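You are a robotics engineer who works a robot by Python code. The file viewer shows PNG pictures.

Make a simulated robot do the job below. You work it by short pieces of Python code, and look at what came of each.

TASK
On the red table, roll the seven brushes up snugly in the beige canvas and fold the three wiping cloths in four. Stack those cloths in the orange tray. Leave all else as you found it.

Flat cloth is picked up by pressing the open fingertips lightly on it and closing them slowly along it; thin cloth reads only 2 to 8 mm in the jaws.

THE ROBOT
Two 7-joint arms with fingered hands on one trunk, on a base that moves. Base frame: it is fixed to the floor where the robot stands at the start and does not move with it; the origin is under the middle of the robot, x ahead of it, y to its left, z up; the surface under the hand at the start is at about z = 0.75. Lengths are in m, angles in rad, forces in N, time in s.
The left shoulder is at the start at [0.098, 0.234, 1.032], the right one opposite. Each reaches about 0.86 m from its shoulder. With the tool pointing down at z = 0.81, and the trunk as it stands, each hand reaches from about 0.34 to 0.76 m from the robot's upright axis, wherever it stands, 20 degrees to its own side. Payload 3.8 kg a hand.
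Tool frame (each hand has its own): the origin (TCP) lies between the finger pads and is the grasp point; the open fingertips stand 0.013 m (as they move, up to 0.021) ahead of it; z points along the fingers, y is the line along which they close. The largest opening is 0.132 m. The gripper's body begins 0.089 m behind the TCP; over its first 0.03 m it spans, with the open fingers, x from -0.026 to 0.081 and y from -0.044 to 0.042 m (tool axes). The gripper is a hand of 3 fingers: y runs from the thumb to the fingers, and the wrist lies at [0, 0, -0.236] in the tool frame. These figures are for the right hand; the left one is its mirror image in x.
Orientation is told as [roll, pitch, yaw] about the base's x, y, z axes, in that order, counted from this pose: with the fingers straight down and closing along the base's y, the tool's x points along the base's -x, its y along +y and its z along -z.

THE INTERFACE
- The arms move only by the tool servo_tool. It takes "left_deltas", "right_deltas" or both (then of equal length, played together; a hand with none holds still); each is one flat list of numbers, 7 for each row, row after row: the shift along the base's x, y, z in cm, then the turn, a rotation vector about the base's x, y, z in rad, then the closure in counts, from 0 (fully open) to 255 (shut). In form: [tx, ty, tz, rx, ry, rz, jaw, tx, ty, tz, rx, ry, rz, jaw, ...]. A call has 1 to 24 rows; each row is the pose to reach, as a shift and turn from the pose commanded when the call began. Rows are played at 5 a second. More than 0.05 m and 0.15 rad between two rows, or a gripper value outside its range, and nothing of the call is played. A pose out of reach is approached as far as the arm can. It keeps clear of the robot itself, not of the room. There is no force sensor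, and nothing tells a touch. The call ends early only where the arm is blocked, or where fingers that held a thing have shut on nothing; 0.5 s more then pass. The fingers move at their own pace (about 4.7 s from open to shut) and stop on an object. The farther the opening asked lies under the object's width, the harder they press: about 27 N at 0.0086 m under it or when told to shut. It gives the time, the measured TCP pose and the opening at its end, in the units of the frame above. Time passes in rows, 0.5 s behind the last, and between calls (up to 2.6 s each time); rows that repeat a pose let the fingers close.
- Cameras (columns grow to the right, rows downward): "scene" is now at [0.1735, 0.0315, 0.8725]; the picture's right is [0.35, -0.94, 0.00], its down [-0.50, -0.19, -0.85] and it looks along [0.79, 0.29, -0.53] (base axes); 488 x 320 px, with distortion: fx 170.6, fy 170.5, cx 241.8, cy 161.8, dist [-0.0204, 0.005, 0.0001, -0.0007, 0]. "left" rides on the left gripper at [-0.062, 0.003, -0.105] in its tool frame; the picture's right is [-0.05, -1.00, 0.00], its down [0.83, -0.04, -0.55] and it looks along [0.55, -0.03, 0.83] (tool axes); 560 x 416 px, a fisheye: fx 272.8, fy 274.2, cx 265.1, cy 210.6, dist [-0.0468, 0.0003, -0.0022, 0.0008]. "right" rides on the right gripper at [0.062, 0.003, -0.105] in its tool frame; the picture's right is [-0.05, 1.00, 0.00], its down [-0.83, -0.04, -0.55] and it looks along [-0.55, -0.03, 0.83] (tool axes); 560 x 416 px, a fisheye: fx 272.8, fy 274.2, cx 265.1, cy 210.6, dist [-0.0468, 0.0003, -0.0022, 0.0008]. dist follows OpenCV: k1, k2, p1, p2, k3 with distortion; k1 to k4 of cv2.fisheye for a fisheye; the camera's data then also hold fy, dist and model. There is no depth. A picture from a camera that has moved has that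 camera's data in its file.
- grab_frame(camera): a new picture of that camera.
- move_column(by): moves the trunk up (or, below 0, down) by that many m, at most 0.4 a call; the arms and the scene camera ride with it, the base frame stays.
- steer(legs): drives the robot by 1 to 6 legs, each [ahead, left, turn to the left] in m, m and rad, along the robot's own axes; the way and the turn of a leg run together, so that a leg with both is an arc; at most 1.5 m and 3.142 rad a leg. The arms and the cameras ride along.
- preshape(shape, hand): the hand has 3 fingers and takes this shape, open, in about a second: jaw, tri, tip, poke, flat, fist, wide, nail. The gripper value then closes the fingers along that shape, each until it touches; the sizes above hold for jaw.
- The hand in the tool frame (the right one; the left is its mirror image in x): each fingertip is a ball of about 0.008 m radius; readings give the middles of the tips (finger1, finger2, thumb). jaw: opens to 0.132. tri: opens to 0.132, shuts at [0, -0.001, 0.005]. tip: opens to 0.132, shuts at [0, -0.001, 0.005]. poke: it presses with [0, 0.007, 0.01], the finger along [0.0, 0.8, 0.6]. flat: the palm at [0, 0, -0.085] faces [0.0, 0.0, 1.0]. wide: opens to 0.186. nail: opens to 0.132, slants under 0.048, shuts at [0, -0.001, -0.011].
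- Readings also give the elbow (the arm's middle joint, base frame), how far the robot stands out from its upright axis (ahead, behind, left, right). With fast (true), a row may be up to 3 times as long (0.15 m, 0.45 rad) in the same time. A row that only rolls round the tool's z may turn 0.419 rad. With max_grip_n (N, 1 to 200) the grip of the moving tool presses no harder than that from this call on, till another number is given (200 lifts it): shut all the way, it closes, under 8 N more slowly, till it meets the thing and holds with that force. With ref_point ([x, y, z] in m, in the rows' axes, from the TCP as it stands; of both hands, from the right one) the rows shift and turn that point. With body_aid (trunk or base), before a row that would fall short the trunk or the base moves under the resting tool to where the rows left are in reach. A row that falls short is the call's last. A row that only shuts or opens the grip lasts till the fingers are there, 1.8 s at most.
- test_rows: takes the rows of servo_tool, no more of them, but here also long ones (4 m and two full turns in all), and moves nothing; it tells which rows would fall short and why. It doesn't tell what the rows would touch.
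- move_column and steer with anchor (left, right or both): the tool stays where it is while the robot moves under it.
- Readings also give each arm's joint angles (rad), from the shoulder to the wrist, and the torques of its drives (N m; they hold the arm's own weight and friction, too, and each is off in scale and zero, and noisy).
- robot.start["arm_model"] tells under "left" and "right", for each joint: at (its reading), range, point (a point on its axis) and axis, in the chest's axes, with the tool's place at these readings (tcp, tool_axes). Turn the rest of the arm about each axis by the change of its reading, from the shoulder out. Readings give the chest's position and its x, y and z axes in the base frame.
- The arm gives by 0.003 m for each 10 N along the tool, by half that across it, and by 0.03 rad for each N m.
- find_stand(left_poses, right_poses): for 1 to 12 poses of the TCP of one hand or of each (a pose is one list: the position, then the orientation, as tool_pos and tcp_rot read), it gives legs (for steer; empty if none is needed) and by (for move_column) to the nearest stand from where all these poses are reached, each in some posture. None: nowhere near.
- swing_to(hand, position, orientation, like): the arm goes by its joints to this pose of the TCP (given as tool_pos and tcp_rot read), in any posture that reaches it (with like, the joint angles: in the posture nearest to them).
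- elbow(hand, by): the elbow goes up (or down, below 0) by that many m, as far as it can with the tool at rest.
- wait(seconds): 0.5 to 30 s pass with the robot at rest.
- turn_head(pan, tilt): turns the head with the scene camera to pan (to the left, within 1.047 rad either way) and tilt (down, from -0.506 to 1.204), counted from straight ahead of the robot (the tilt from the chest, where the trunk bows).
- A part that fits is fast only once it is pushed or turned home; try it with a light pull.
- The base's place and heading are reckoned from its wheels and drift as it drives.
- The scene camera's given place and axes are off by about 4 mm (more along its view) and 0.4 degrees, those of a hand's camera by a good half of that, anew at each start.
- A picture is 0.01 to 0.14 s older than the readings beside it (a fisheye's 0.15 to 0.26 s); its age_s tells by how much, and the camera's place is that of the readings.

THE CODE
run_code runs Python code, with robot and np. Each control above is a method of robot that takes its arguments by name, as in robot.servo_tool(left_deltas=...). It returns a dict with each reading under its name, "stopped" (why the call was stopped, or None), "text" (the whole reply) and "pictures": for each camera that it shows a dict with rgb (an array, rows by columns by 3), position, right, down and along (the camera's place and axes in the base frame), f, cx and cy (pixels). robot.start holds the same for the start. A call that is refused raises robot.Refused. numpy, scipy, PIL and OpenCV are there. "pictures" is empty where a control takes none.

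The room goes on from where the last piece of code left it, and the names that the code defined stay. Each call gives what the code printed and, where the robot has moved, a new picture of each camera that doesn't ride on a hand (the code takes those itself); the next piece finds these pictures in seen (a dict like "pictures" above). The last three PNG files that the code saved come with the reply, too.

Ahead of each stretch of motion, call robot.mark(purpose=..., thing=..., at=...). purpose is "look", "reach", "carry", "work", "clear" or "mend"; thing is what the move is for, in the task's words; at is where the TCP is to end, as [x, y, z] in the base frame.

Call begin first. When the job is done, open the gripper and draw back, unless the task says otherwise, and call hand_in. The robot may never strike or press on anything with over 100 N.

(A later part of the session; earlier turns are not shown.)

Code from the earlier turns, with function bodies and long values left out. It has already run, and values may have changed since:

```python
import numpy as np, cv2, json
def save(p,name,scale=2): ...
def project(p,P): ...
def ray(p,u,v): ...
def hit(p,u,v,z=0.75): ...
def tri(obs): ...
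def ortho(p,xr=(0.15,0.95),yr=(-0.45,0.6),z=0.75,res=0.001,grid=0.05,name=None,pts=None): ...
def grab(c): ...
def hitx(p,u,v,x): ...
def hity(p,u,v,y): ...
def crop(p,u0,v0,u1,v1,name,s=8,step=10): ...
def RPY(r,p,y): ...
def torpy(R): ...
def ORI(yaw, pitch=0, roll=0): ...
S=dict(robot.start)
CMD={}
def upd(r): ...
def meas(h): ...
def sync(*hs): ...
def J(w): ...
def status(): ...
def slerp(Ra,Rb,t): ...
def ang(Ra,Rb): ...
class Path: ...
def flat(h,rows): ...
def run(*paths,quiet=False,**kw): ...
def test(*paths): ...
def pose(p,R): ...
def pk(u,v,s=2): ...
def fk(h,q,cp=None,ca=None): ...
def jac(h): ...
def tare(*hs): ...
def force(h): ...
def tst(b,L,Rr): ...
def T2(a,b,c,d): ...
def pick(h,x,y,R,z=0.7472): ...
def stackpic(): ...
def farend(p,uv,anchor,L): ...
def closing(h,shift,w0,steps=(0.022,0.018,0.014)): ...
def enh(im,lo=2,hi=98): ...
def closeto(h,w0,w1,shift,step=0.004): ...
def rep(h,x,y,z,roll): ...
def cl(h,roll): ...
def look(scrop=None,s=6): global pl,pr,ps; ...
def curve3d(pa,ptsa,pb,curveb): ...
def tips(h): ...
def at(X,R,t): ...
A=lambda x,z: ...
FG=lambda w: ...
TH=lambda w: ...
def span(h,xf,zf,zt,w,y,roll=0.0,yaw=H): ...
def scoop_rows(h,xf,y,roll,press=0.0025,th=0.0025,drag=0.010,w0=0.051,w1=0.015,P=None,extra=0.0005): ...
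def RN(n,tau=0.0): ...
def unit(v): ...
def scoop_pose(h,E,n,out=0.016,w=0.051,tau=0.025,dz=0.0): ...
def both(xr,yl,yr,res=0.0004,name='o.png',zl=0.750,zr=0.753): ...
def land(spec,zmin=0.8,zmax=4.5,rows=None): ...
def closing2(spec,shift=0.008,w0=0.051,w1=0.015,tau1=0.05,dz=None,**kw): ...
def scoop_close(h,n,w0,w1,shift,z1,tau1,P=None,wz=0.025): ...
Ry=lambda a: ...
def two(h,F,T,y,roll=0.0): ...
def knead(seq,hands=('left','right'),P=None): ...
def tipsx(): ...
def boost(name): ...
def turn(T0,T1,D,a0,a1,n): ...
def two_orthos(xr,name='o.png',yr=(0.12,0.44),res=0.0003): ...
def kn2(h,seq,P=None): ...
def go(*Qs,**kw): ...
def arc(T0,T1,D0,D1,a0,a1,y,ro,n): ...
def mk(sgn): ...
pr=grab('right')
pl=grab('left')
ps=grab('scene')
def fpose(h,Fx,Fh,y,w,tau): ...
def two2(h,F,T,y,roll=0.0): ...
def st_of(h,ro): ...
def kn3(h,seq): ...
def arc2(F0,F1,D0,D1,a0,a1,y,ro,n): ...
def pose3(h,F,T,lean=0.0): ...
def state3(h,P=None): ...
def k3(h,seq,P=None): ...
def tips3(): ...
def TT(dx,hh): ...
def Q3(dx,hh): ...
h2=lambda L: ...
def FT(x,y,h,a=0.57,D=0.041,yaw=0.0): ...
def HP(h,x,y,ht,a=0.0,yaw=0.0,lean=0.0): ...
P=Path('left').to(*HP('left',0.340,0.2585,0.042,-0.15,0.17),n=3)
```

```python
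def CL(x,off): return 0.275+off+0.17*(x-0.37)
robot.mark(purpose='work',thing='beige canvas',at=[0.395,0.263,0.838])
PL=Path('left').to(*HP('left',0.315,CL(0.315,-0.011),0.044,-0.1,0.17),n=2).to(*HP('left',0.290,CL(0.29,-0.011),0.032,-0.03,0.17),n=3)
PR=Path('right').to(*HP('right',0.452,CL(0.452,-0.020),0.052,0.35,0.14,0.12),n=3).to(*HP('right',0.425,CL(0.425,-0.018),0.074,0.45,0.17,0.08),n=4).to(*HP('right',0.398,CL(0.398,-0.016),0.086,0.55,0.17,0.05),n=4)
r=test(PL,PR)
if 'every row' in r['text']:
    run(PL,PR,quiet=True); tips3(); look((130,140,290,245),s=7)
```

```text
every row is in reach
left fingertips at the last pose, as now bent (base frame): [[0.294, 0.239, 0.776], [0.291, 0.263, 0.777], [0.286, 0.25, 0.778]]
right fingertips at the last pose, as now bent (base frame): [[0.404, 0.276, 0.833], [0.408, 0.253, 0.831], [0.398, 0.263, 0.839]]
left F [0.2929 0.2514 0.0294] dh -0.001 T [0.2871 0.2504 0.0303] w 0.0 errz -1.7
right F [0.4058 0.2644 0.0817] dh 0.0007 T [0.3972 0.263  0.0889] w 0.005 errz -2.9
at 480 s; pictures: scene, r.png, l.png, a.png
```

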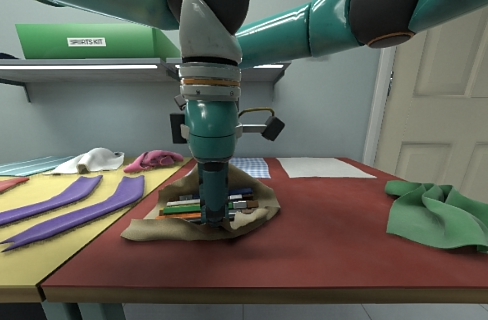

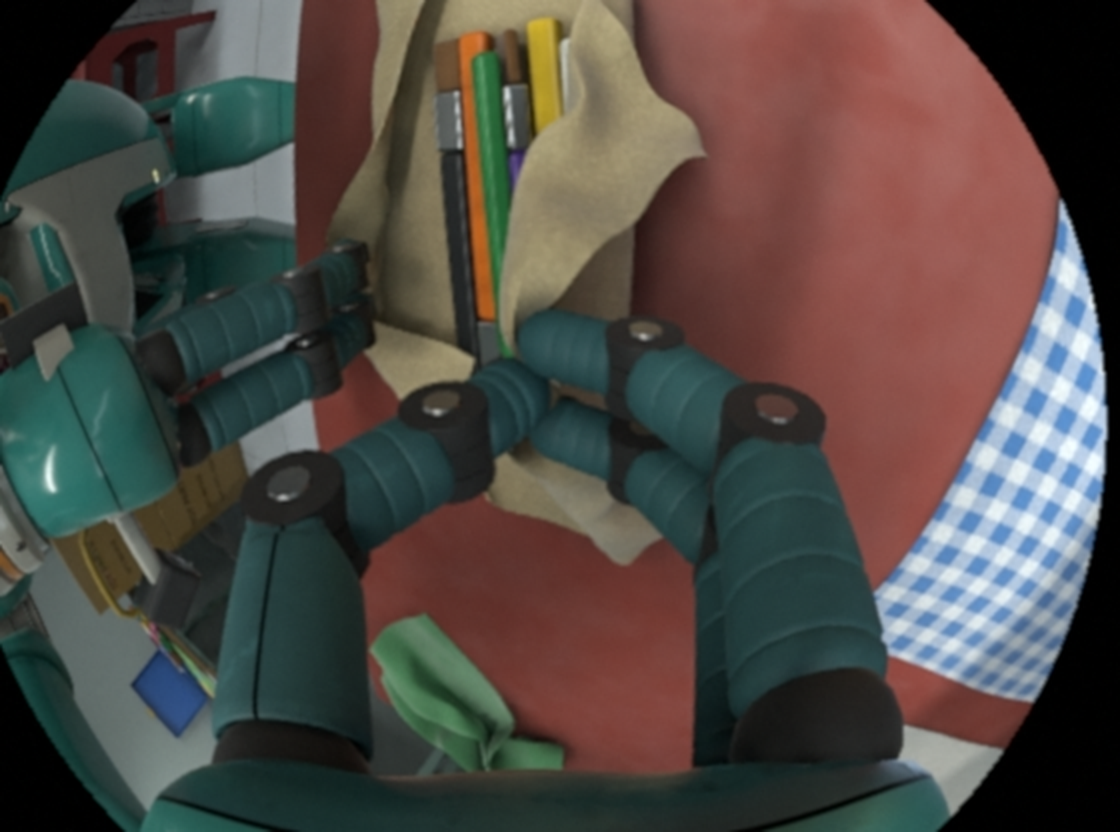

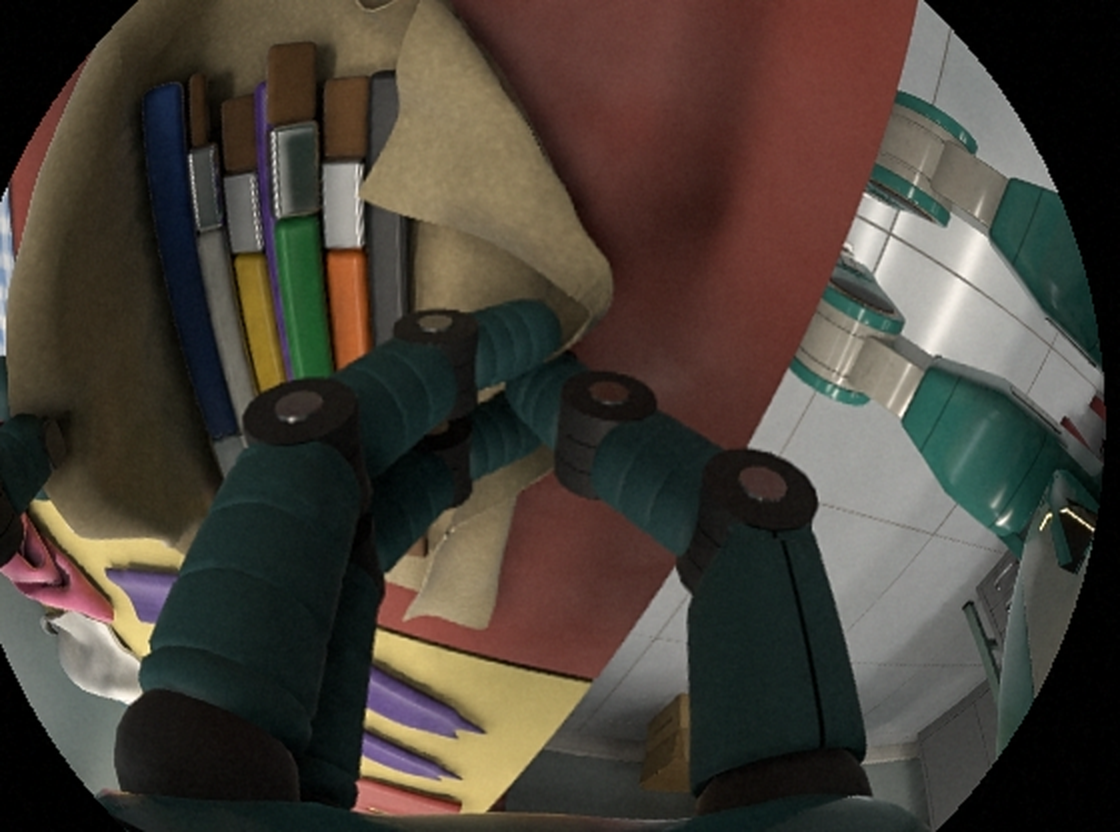

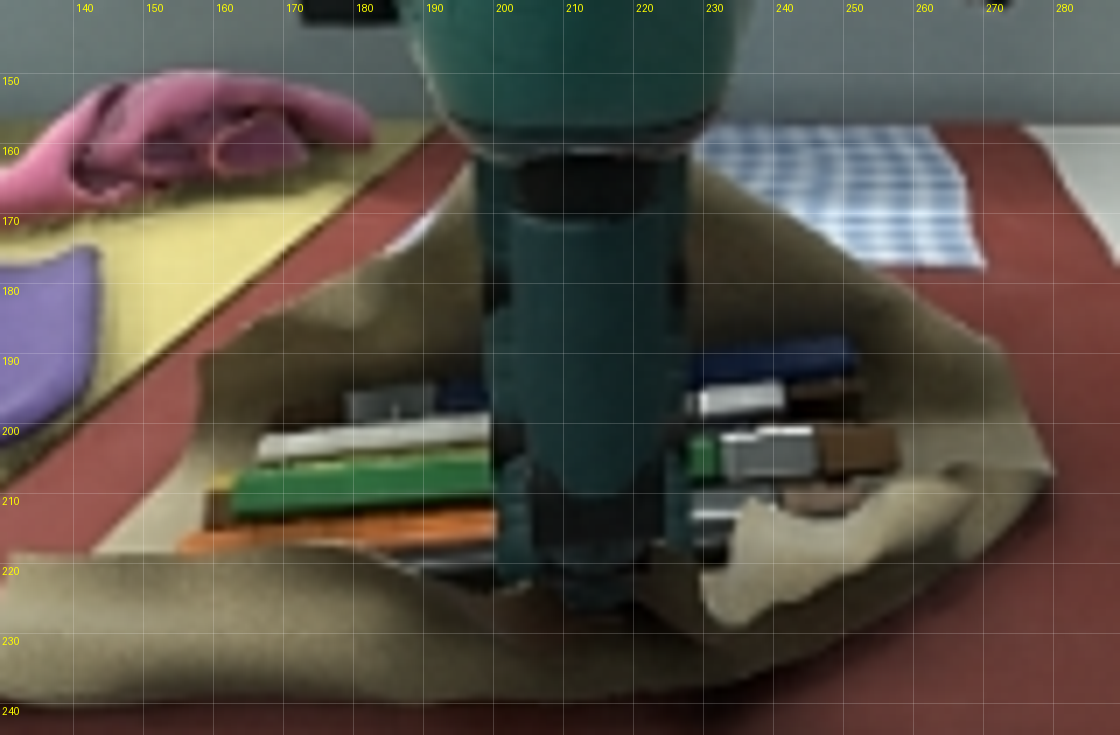

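```python
crop(pl,50,10,230,150,'b.png',s=6); crop(ps,220,175,280,235,'a.png',s=14)
def uvw(X,z0=0.749):
    d=np.array(X[:2])-[0.37,0.275]; return np.array([0.37+d@[0.9858,0.1676],d@[-0.1676,0.9858],X[2]-z0]).round(4)
for n,(a,b) in {'blue':((163,87),(251,190.5)),'white':((198,78),(252,195.5)),'green':((292,45),(257,203)),'orange':((346,78),(253,210))}.items():
    X,e=tri([(pl,*h2([a])[0]),(ps,*b)]); print(n,uvw(X),np.round(e,4))
for n,(a,b) in {'black':((448,42),(166,221)),'orange':((476,34),(156,217)),'green':((486,54),(163,209.5)),'yellow':((543,20),(159.5,208.5))}.items():
    X,e=tri([(pr,*h2([a])[0]),(ps,*b)]); print(n,uvw(X),np.round(e,4))
for n,a in {'black':(390,250),'orange':(345,250),'yellow':(250,255)}.items(): print(n,uvw(hit(pl,*h2([a])[0],0.7475+0.010)))
```

```text
blue [ 0.3978 -0.0871  0.0176] [0.0025 0.0025]
white [ 0.3895 -0.0874  0.0104] [0.0024 0.0024]
green [ 0.3556 -0.0895  0.0114] [0.003 0.003]
orange [ 0.3424 -0.0786  0.0055] [0.0026 0.0026]
black [0.3321 0.0727 0.008 ] [0.0067 0.0067]
orange [0.3423 0.0819 0.0085] [0.0017 0.0017]
green [0.3505 0.072  0.0164] [0.0022 0.0022]
yellow [0.3694 0.0836 0.0086] [0.0021 0.0021]
black [ 0.3285 -0.0342  0.0085]
orange [ 0.3416 -0.034   0.0085]
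yellow [ 0.3739 -0.0329  0.0085]
at 480 s; pictures: b.png, a.png
```

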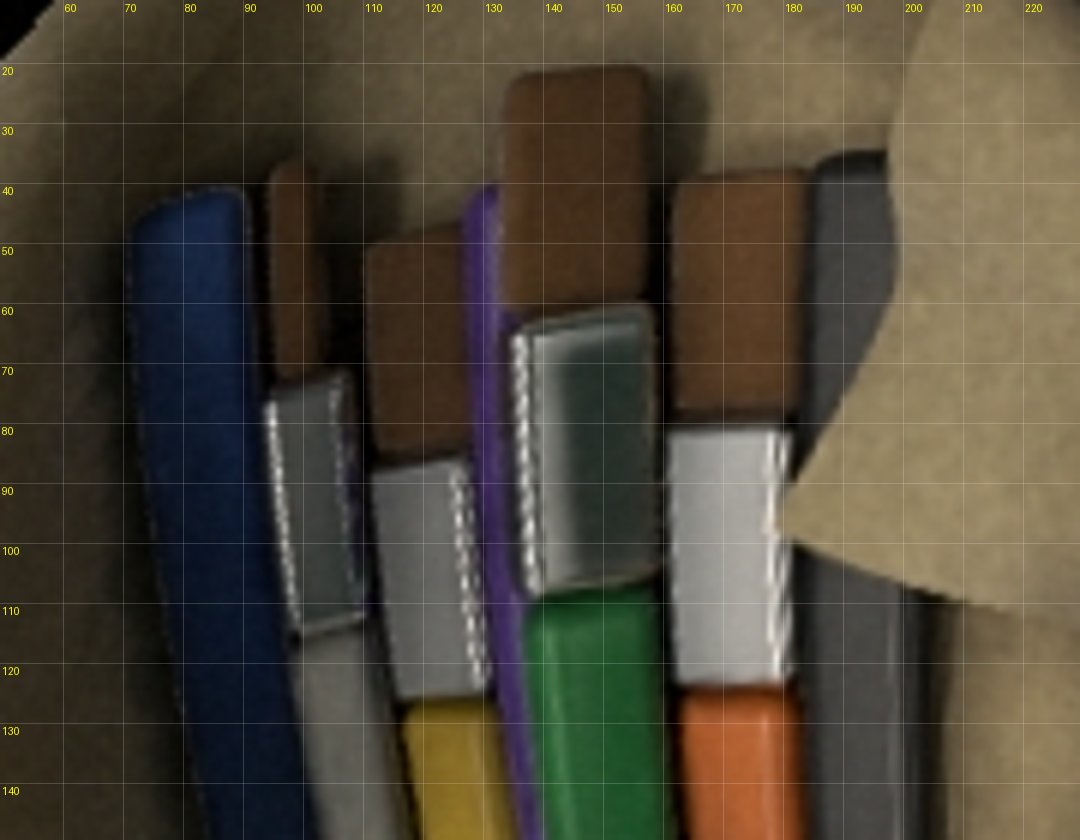

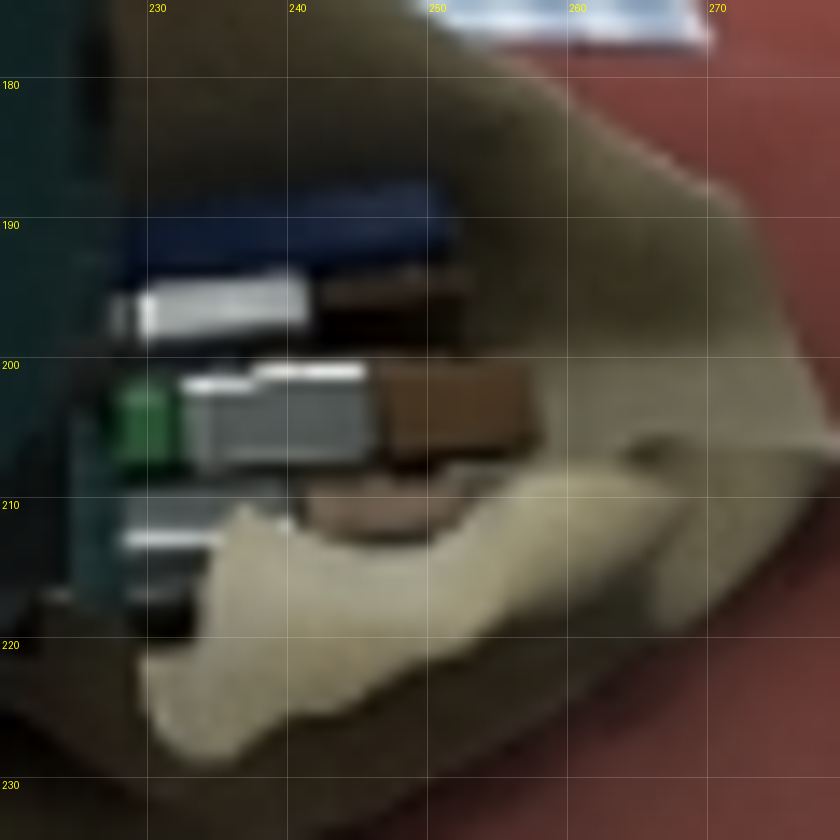

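```python
PL=Path('left').to(*HP('left',0.294,CL(0.294,-0.009),0.046,-0.08,0.17,-0.1),n=6)
PR=Path('right').to(*HP('right',0.376,CL(0.376,-0.014),0.103,0.62,0.17,0.15),n=6)
r=test(PL,PR)
if 'every row' in r['text']:
    run(PL,PR,quiet=True); tips3(); look((130,140,290,245),s=7)
```

```text
every row is in reach
left fingertips at the last pose, as now bent (base frame): [[0.298, 0.242, 0.792], [0.295, 0.266, 0.79], [0.291, 0.253, 0.792]]
right fingertips at the last pose, as now bent (base frame): [[0.383, 0.274, 0.851], [0.385, 0.25, 0.847], [0.376, 0.261, 0.856]]
left F [0.2962 0.2538 0.0436] dh 0.0014 T [0.2904 0.2529 0.0443] w 0.0 errz -1.5
right F [0.3832 0.2629 0.0984] dh 0.0032 T [0.3755 0.2606 0.1062] w 0.005 errz -2.7
at 483 s; pictures: scene, r.png, l.png, a.png
```

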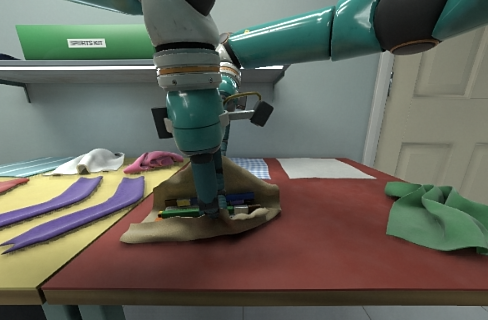

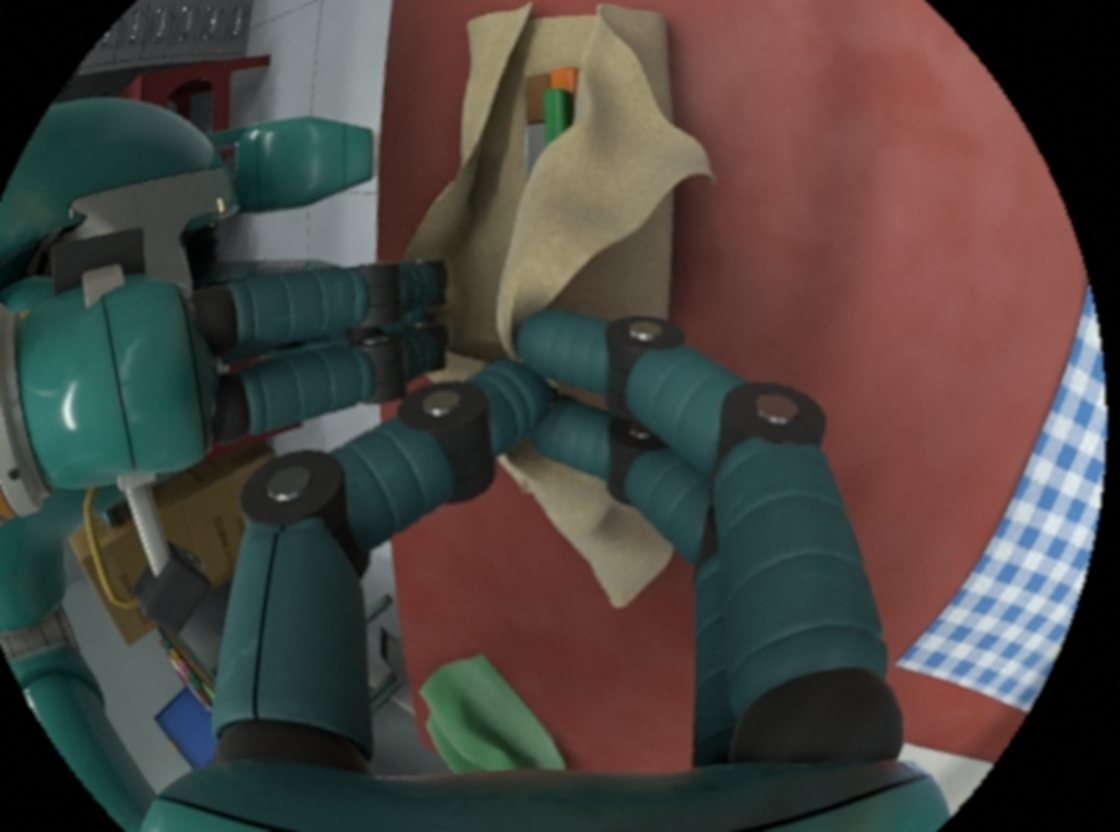

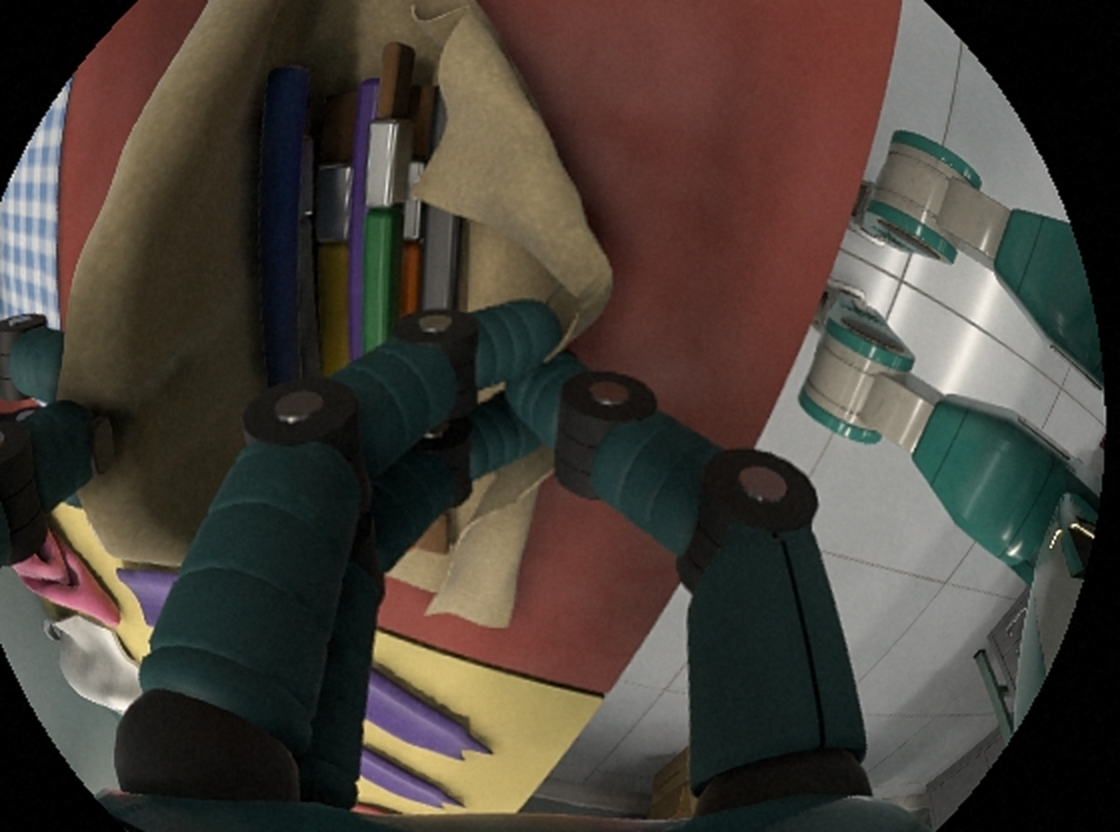

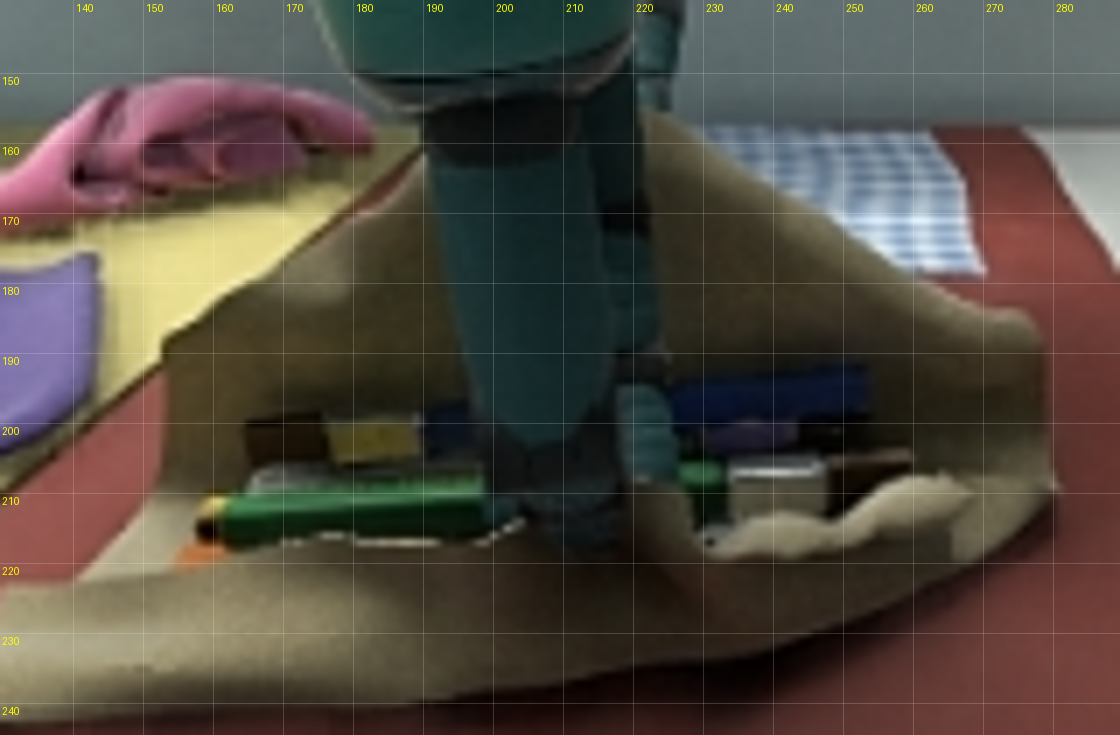

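```python
crop(pl,110,10,250,200,'b.png',s=5)
for n,a,z in (('black rear',(460,270),0.008),('orange',(410,270),0.010),('green',(382,270),0.018),('purple',(357,270),0.014),('yellow',(335,270),0.010),('white',(308,270),0.012),('blue',(283,270),0.025),('bluetop',(266,270),0.028)):
    print(n,uvw(hit(pl,*h2([a])[0],0.7475+z),0.7475))
for n,(a,b) in {'blue':((288,68),(253.5,195)),'green':((399,44),(259.5,205))}.items():
    X,e=tri([(pl,*h2([a])[0]),(ps,*b)]); print(n,uvw(X),np.round(e,4))
print(S['chest position'])
```

```text
black rear [ 0.3193 -0.0254  0.008 ]
orange [ 0.3342 -0.0249  0.01  ]
green [ 0.3397 -0.0264  0.018 ]
purple [ 0.3498 -0.0252  0.014 ]
yellow [ 0.3598 -0.0241  0.01  ]
white [ 0.3688 -0.0244  0.012 ]
blue [ 0.3697 -0.0274  0.025 ]
bluetop [ 0.374  -0.0281  0.028 ]
blue [ 0.3675 -0.0853  0.0253] [0.0028 0.0028]
green [ 0.3349 -0.0882  0.022 ] [0.0029 0.0029]
[-0.0484, 0.2151, 1.0376]
at 483 s; pictures: b.png
```

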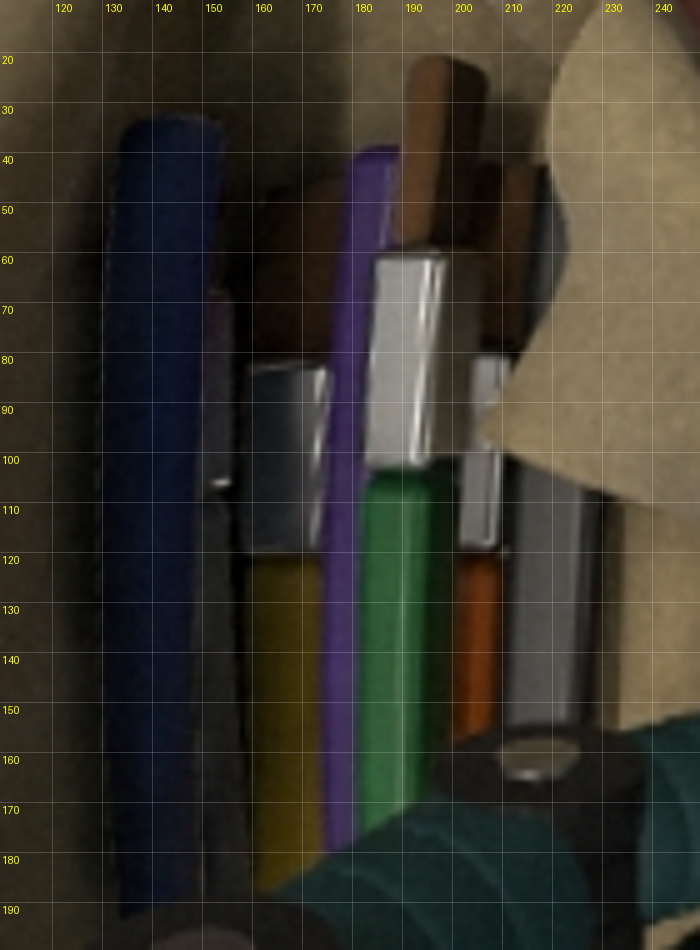

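```python
robot.mark(purpose='work',thing='near flap of the beige canvas',at=[0.333,0.26,0.824])
PL=Path('left').to(*HP('left',0.308,CL(0.308,-0.009),0.059,-0.14,0.17,-0.1),n=4).to(*HP('left',0.332,CL(0.332,-0.008),0.073,-0.22,0.17,-0.1),n=5)
PR=Path('right').to(*HP('right',0.398,CL(0.398,-0.014),0.100,0.58,0.17,0.15),n=4).to(*HP('right',0.420,CL(0.42,-0.014),0.091,0.50,0.17,0.15),n=5)
r=test(PL,PR)
if 'every row' in r['text']:
    run(PL,PR,quiet=True); tips3(); look((130,140,290,245),s=7)
```

```text
every row is in reach
left fingertips at the last pose, as now bent (base frame): [[0.336, 0.249, 0.819], [0.333, 0.273, 0.817], [0.329, 0.261, 0.818]]
right fingertips at the last pose, as now bent (base frame): [[0.426, 0.282, 0.839], [0.429, 0.258, 0.836], [0.42, 0.268, 0.844]]
left F [0.3348 0.2612 0.071 ] dh 0.0028 T [0.3288 0.2605 0.0701] w 0.0 errz -2.2
right F [0.4282 0.2697 0.0867] dh 0.003 T [0.4195 0.2677 0.0929] w 0.005 errz -3.2
at 485 s; pictures: scene, r.png, l.png, a.png
```

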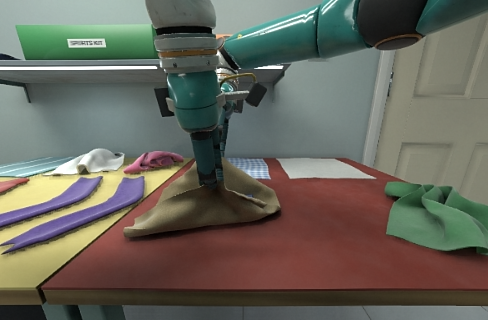

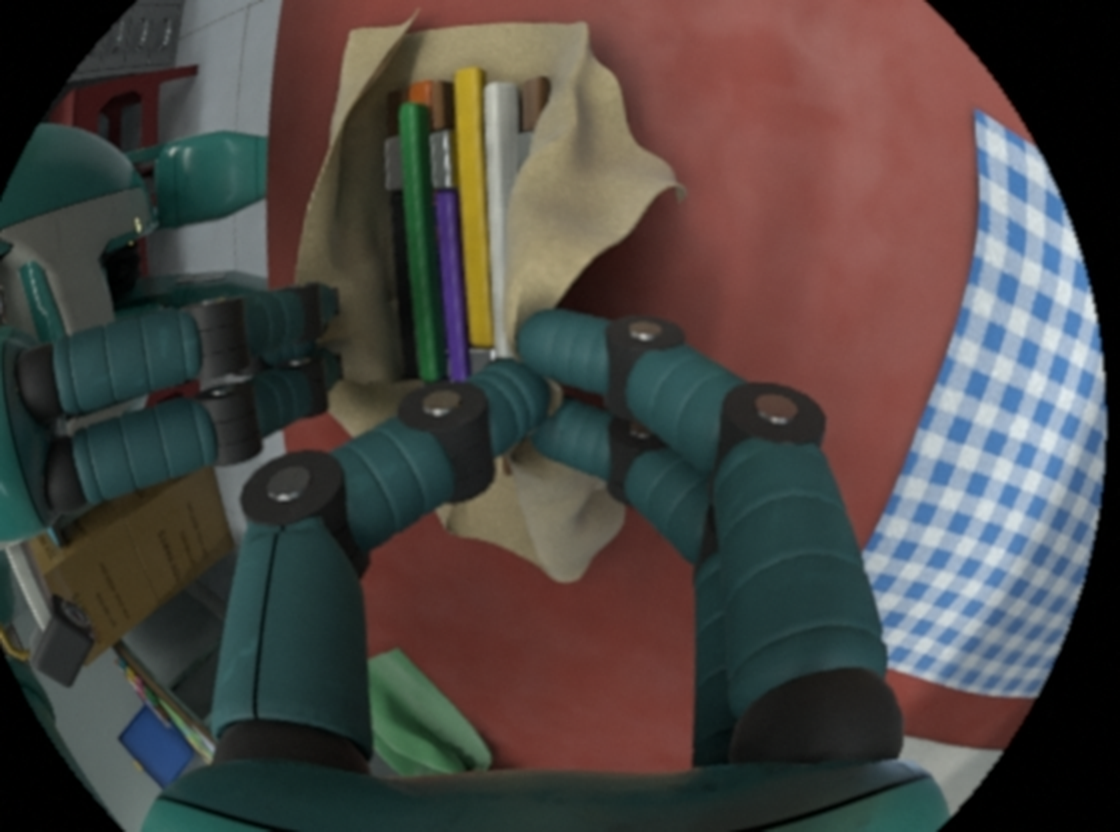

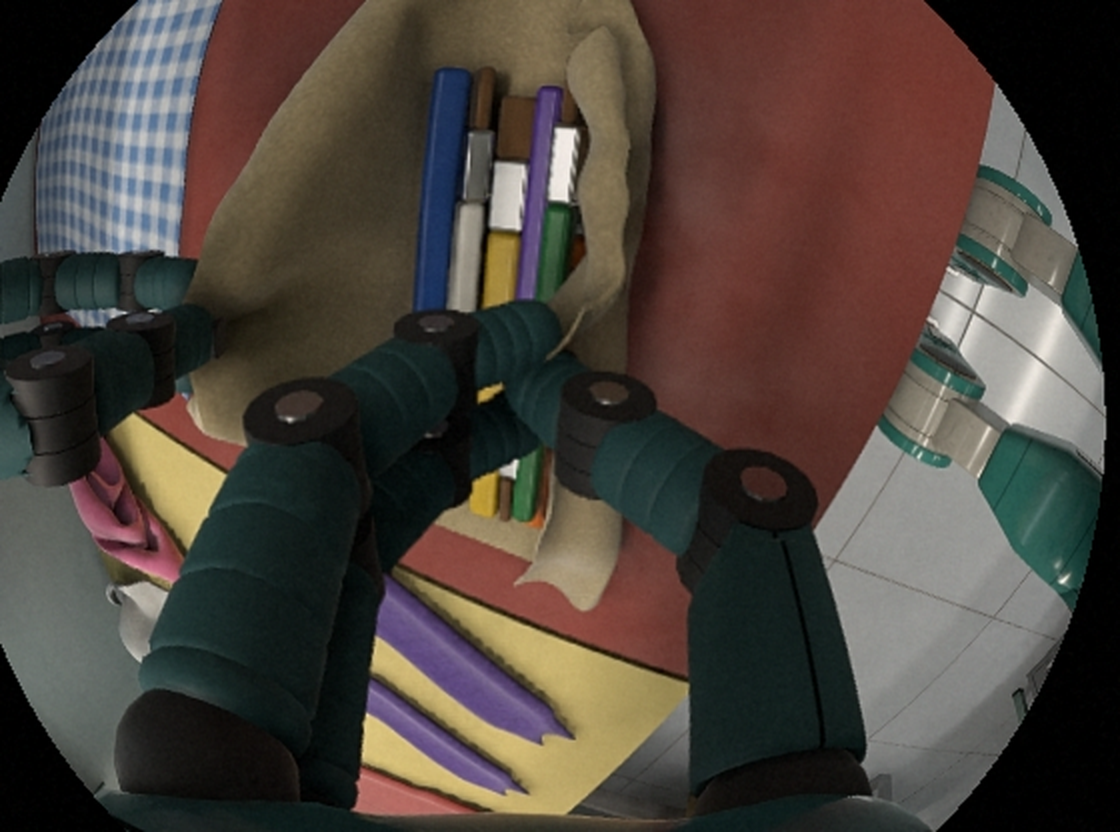

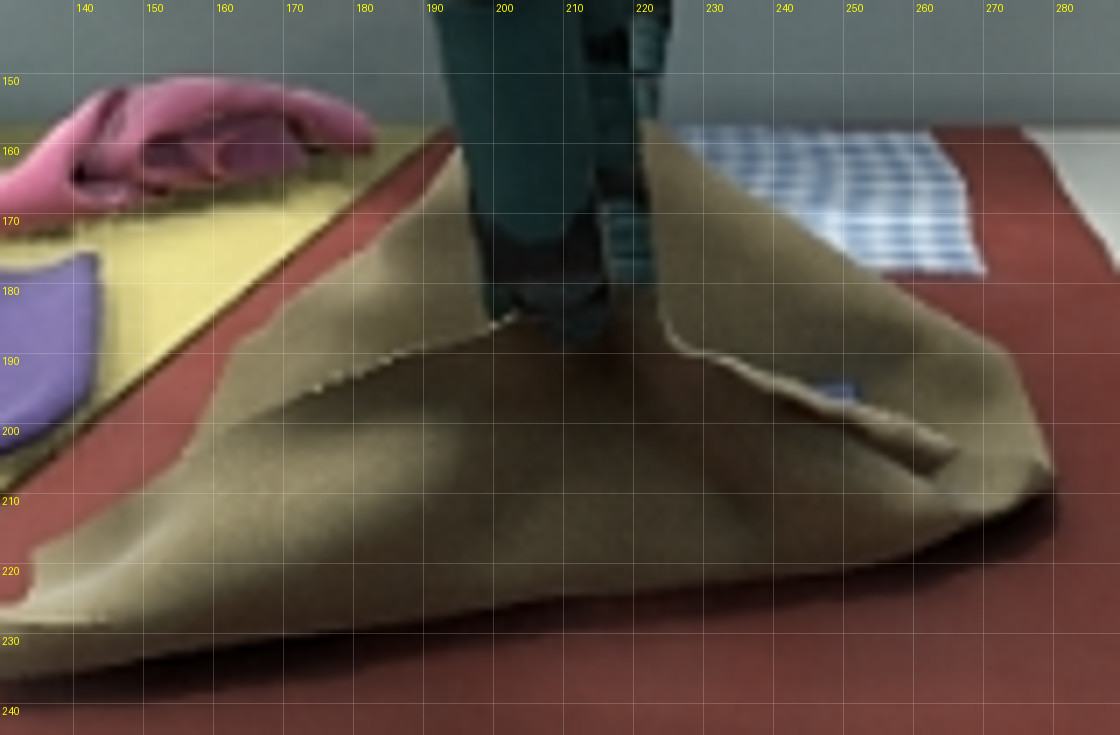

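```python
crop(pr,165,20,295,200,'c.png',s=6); crop(pl,195,20,315,170,'b.png',s=6)
for n,(a,b) in {'green':((522,520),(413,104)),'orange':((537,527),(424,83)),'purple':((504,520),(440,85)),'yellow':((484,514),(468,70))}.items():
    X,e=tri([(pl,*h2([a])[0]),(pr,*h2([b])[0])]); print(n,uvw(X),np.round(e,4))
for n,a,z in (('purple',(535,200),0.014),('yellow',(507,200),0.010),('white',(473,200),0.014),('blue',(437,200),0.015),('bluefront',(422,200),0.015)):
    print(n,uvw(hit(pl,*h2([a])[0],0.7475+z),0.7475))
for n,a,z in (('black',(395,190),0.015),('green',(418,190),0.022),('purple',(445,190),0.014),('yellow',(473,190),0.010),('white',(498,190),0.014)):
    print(n,uvw(hit(pr,*h2([a])[0],0.7505+z),0.7505))
```

```text
green [0.3445 0.0697 0.0209] [0.0014 0.0014]
orange [0.3415 0.0812 0.0083] [0.0017 0.0017]
purple [0.3536 0.0766 0.0149] [0.0015 0.0015]
yellow [0.3641 0.0813 0.0096] [0.0008 0.0008]
purple [ 0.3496 -0.0446  0.014 ]
yellow [ 0.3603 -0.0435  0.01  ]
white [ 0.3708 -0.0431  0.014 ]
blue [ 0.3835 -0.0426  0.015 ]
bluefront [ 0.3893 -0.0424  0.015 ]
black [0.33   0.0343 0.015 ]
green [0.3467 0.0326 0.022 ]
purple [0.3538 0.0314 0.014 ]
yellow [0.364  0.0302 0.01  ]
white [0.3769 0.0292 0.014 ]
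at 485 s; pictures: c.png, b.png
```

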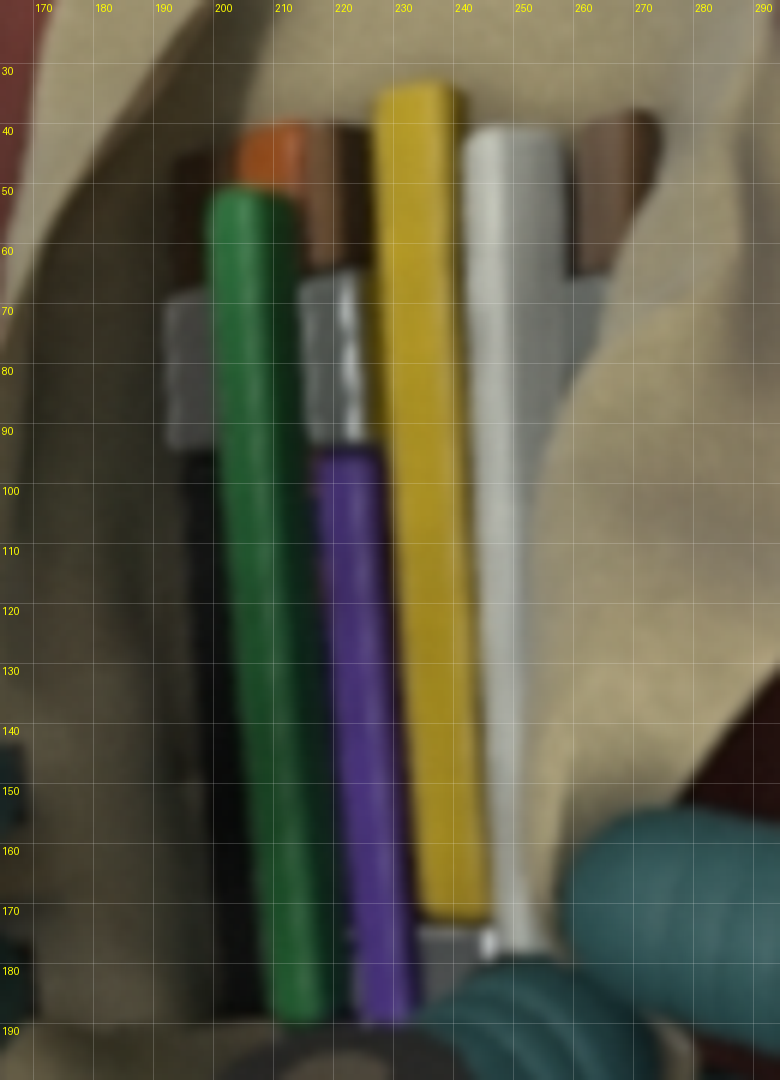

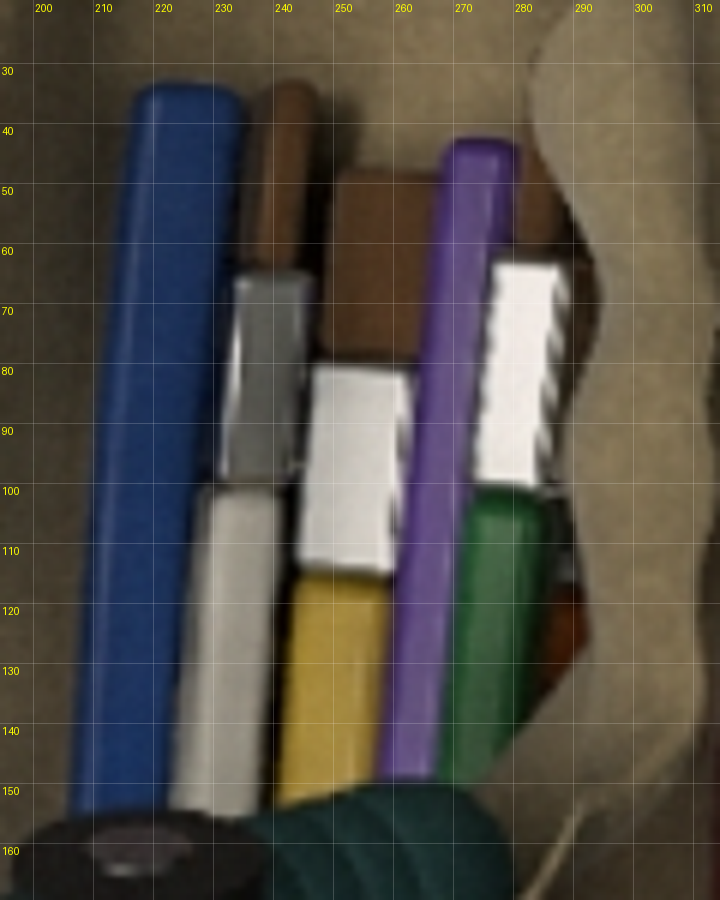

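```python
PL=Path('left').to(*HP('left',0.346,CL(0.346,-0.008),0.092,-0.30,0.17,-0.1),n=6)
PR=Path('right').to(*HP('right',0.428,CL(0.428,-0.014),0.088,0.48,0.17,0.15),n=6)
r=test(PL,PR)
if 'every row' in r['text']:
    run(PL,PR,quiet=True); tips3(); look(); crop(pr,165,15,295,200,'c.png',s=5)
```

```text
every row is in reach
left fingertips at the last pose, as now bent (base frame): [[0.349, 0.252, 0.839], [0.347, 0.276, 0.836], [0.343, 0.263, 0.837]]
right fingertips at the last pose, as now bent (base frame): [[0.434, 0.283, 0.837], [0.437, 0.26, 0.833], [0.427, 0.27, 0.84]]
left F [0.3484 0.2639 0.0907] dh 0.0026 T [0.3425 0.2632 0.0893] w 0.0 errz -1.7
right F [0.4356 0.2717 0.0839] dh 0.003 T [0.4268 0.2696 0.0899] w 0.005 errz -3.1
at 487 s; pictures: scene, r.png, l.png, c.png
```

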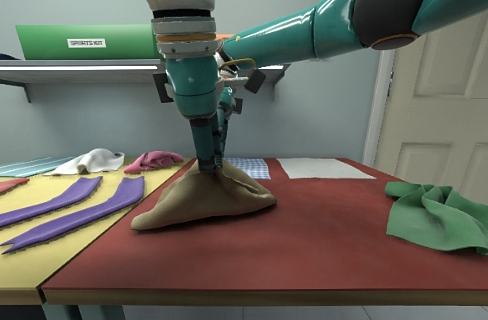

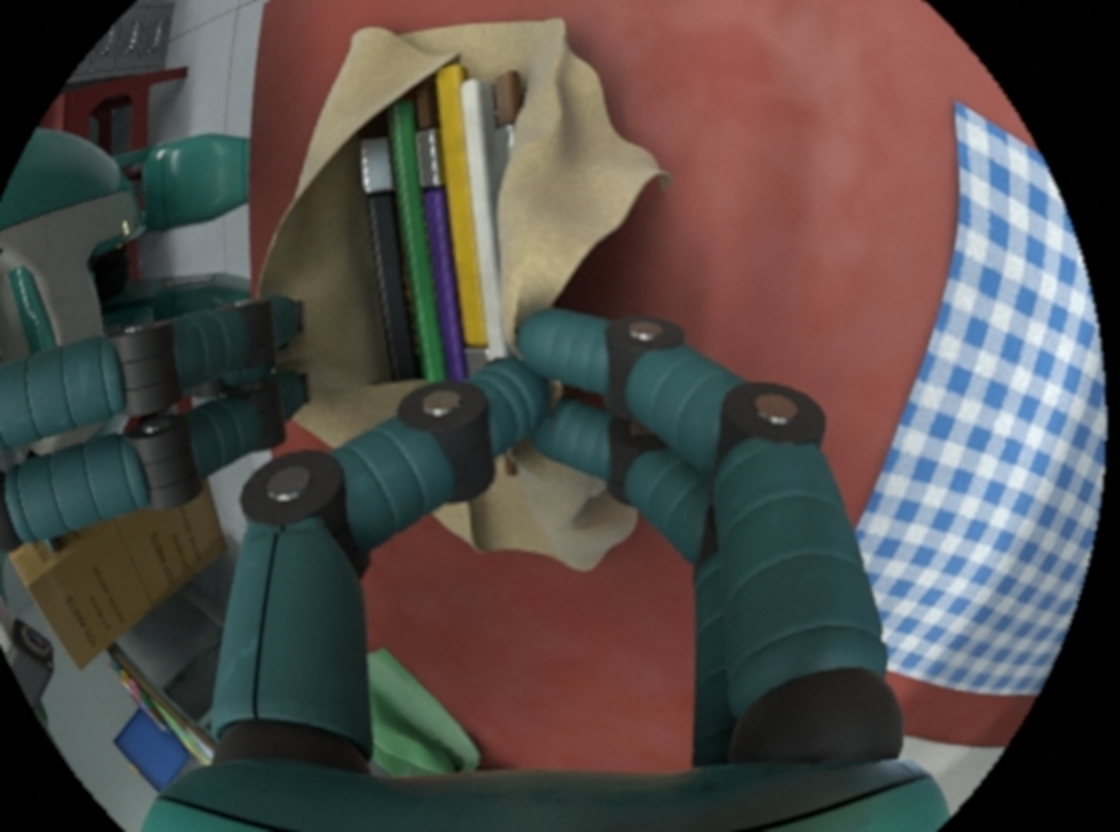

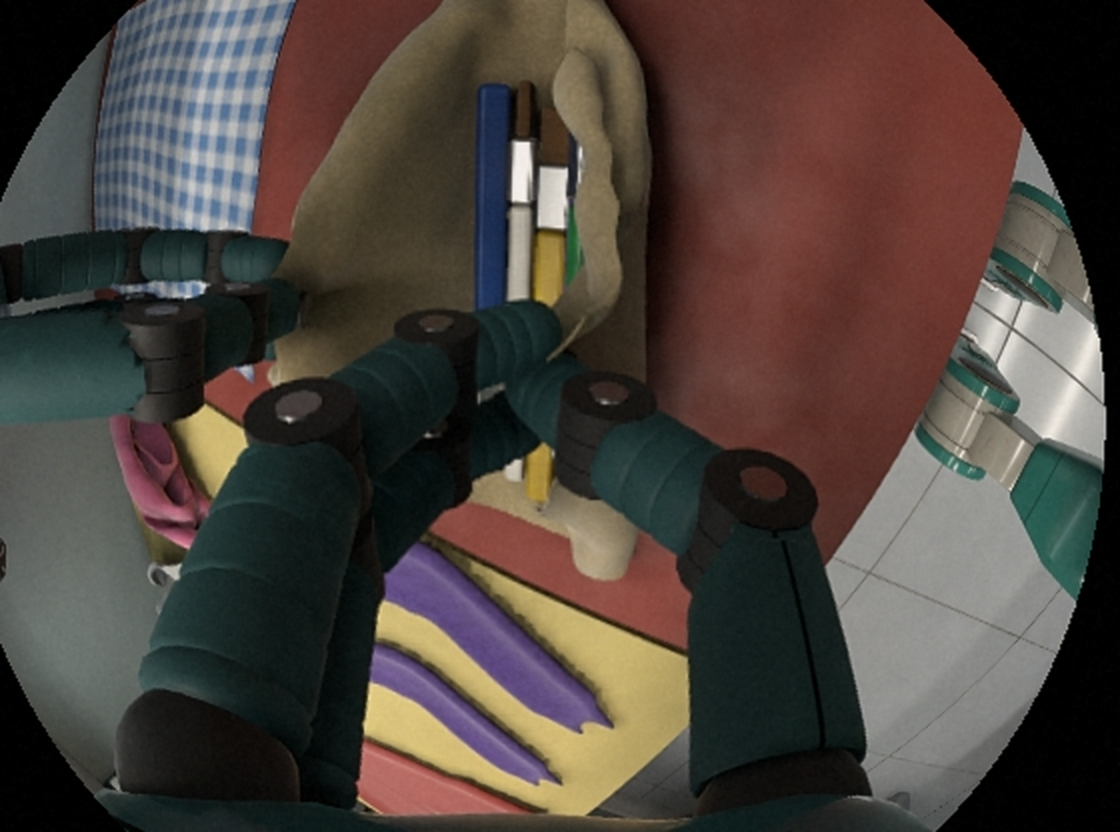

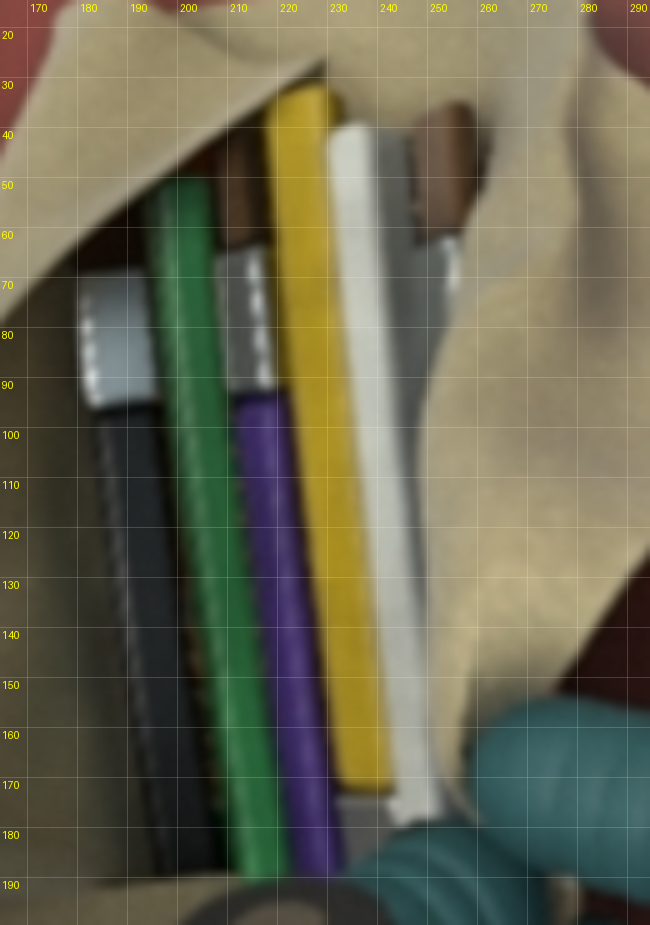

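```python
for (xl,xr,al,ar,rl,rr) in [(0.352,0.400,-0.33,0.7,-0.25,0.35),(0.354,0.388,-0.33,0.75,-0.35,0.45),(0.356,0.380,-0.33,0.8,-0.4,0.5)]:
    PL=Path('left').to(*HP('left',xl,CL(xl,-0.002),0.092,al,0.17,rl),n=6)
    PR=Path('right').to(*HP('right',xr,CL(xr,-0.018),0.103,ar,0.17,rr),n=6)
    print(xl,xr); r=test(PL,PR)
```

```text
0.352 0.4
every row is in reach
left fingertips at the last pose, as now bent (base frame): [[0.355, 0.259, 0.841], [0.354, 0.282, 0.834], [0.349, 0.27, 0.837]]
right fingertips at the last pose, as now bent (base frame): [[0.409, 0.273, 0.852], [0.406, 0.251, 0.844], [0.4, 0.26, 0.856]]
0.354 0.388
every row is in reach
left fingertips at the last pose, as now bent (base frame): [[0.356, 0.26, 0.842], [0.357, 0.282, 0.833], [0.351, 0.27, 0.837]]
right fingertips at the last pose, as now bent (base frame): [[0.398, 0.27, 0.853], [0.393, 0.249, 0.842], [0.388, 0.258, 0.855]]
0.356 0.38
every row is in reach
left fingertips at the last pose, as now bent (base frame): [[0.358, 0.26, 0.843], [0.359, 0.282, 0.833], [0.353, 0.271, 0.837]]
right fingertips at the last pose, as now bent (base frame): [[0.39, 0.268, 0.853], [0.384, 0.248, 0.842], [0.381, 0.256, 0.855]]
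at 487 s; pictures: scene
```

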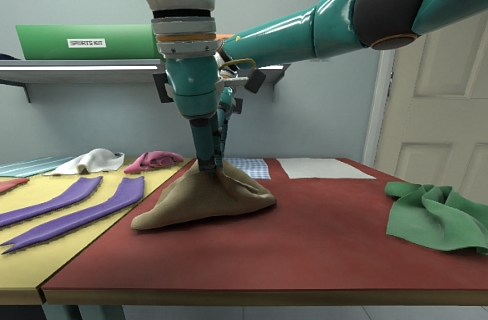

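```python
pL,RL=meas('left')
def tl(u,v,xp):
    o=RL.T@(pl['position']-pL); d=RL.T@ray(pl,u/2-0.25,v/2-0.25); t=(xp-o[0])/d[0]; return (o+t*d).round(4)
print(tl(434,322,-0.021),tl(298,406,-0.023),tl(609,392,-0.010),tl(762,483,-0.012))
def caps(h,p,R,w=0.0):
    s=1 if h=='right' else -1; C=[]
    for x in (0.012,-0.012):
        pts=[(x,0.005+w/2,0.005),(x,0.021+w/2,-0.011),(x,0.037+w*0.3,-0.040),(x,0.030,-0.090)]
        C+=[(pts[i],pts[i+1],0.0105) for i in range(3)]
    pts=[(0,-0.005-w/2,0.004),(0,-0.021-w/2,-0.011),(0,-0.037-w*0.3,-0.040),(0,-0.032,-0.090)]
    C+=[(pts[i],pts[i+1],0.0115) for i in range(3)]
    C+=[((0,-0.016,-0.112),(0,0.016,-0.112),0.030),((0,0,-0.13),(0,0,-0.236),0.036),((s*0.03,0,-0.11),(s*0.066,0,-0.11),0.02),((-s*0.03,0,-0.11),(-s*0.04,0,-0.11),0.016)]
    return [(p+R@np.array(a),p+R@np.array(b),r) for a,b,r in C]
def clear(A,B):
    t=np.linspace(0,1,9)[:,None]; best=(9,0,0)
    for i,(a,b,r) in enumerate(A):
        Pa=a+(b-a)*t
        for k,(c,d,q) in enumerate(B):
            Pb=c+(d-c)*t; m=np.linalg.norm(Pa[:,None]-Pb[None],axis=2).min()-r-q
            if m<best[0]: best=(round(float(m),4),i,k)
    return best
def pclear(PL,PR):
    n=max(len(PL.rows),len(PR.rows)); out=[]
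    for i in range(n):
        a=PL.rows[min(i,len(PL.rows)-1)] if PL.rows else CMD['left']; b=PR.rows[min(i,len(PR.rows)-1)] if PR.rows else CMD['right']
        out.append(clear(caps('left',a[0],a[1],0.132*(1-a[2]/255)),caps('right',b[0],b[1],0.132*(1-b[2]/255))))
    return min(out)
print('now',clear(caps('left',*meas('left')),caps('right',*meas('right'))))
for (xl,xr,al,ar,rl,rr) in [(0.352,0.400,-0.33,0.7,-0.25,0.35),(0.354,0.388,-0.33,0.75,-0.35,0.45),(0.356,0.380,-0.33,0.8,-0.4,0.5),(0.354,0.388,-0.33,0.8,-0.1,0.2)]:
    print(xl,xr,clear(caps('left',*HP('left',xl,CL(xl,-0.002),0.092,al,0.17,rl)),caps('right',*HP('right',xr,CL(xr,-0.018),0.103,ar,0.17,rr))))
```

```text
[-0.021   0.0191 -0.0109] [-0.023   0.0334 -0.0447] [-0.01   -0.0147 -0.0152] [-0.012  -0.0358 -0.044 ]
now (0.0275, 5, 8)
0.352 0.4 (0.0076, 4, 6)
0.354 0.388 (-0.0018, 3, 6)
0.356 0.38 (-0.0083, 3, 6)
0.354 0.388 (-0.0058, 4, 6)
at 487 s; pictures: none, as the robot has not moved
```

```python
PL=Path('left').to(*HP('left',0.366,CL(0.366,-0.008),0.095,-0.36,0.17,-0.1),n=4).to(*HP('left',0.388,CL(0.388,-0.008),0.089,-0.44,0.17,-0.1),n=4)
PR=Path('right').to(*HP('right',0.446,CL(0.446,-0.015),0.074,0.42,0.17,0.17),n=4).to(*HP('right',0.459,CL(0.459,-0.016),0.058,0.38,0.17,0.2),n=4)
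print(pclear(PL,PR)); r=test(PL,PR)
if 'every row' in r['text']:
    run(PL,PR,quiet=True); tips3(); look(); crop(pr,130,15,290,230,'c.png',s=5)
```

```text
(0.0168, 4, 8)
every row is in reach
left fingertips at the last pose, as now bent (base frame): [[0.391, 0.259, 0.836], [0.39, 0.283, 0.834], [0.385, 0.27, 0.833]]
right fingertips at the last pose, as now bent (base frame): [[0.466, 0.286, 0.808], [0.469, 0.263, 0.803], [0.458, 0.273, 0.81]]
left F [0.391  0.2706 0.0878] dh 0.0024 T [0.3853 0.2701 0.0856] w 0.0 errz -1.9
right F [0.4672 0.2743 0.0547] dh 0.0041 T [0.4578 0.2721 0.0597] w 0.005 errz -3.0
at 490 s; pictures: scene, r.png, l.png, c.png
```

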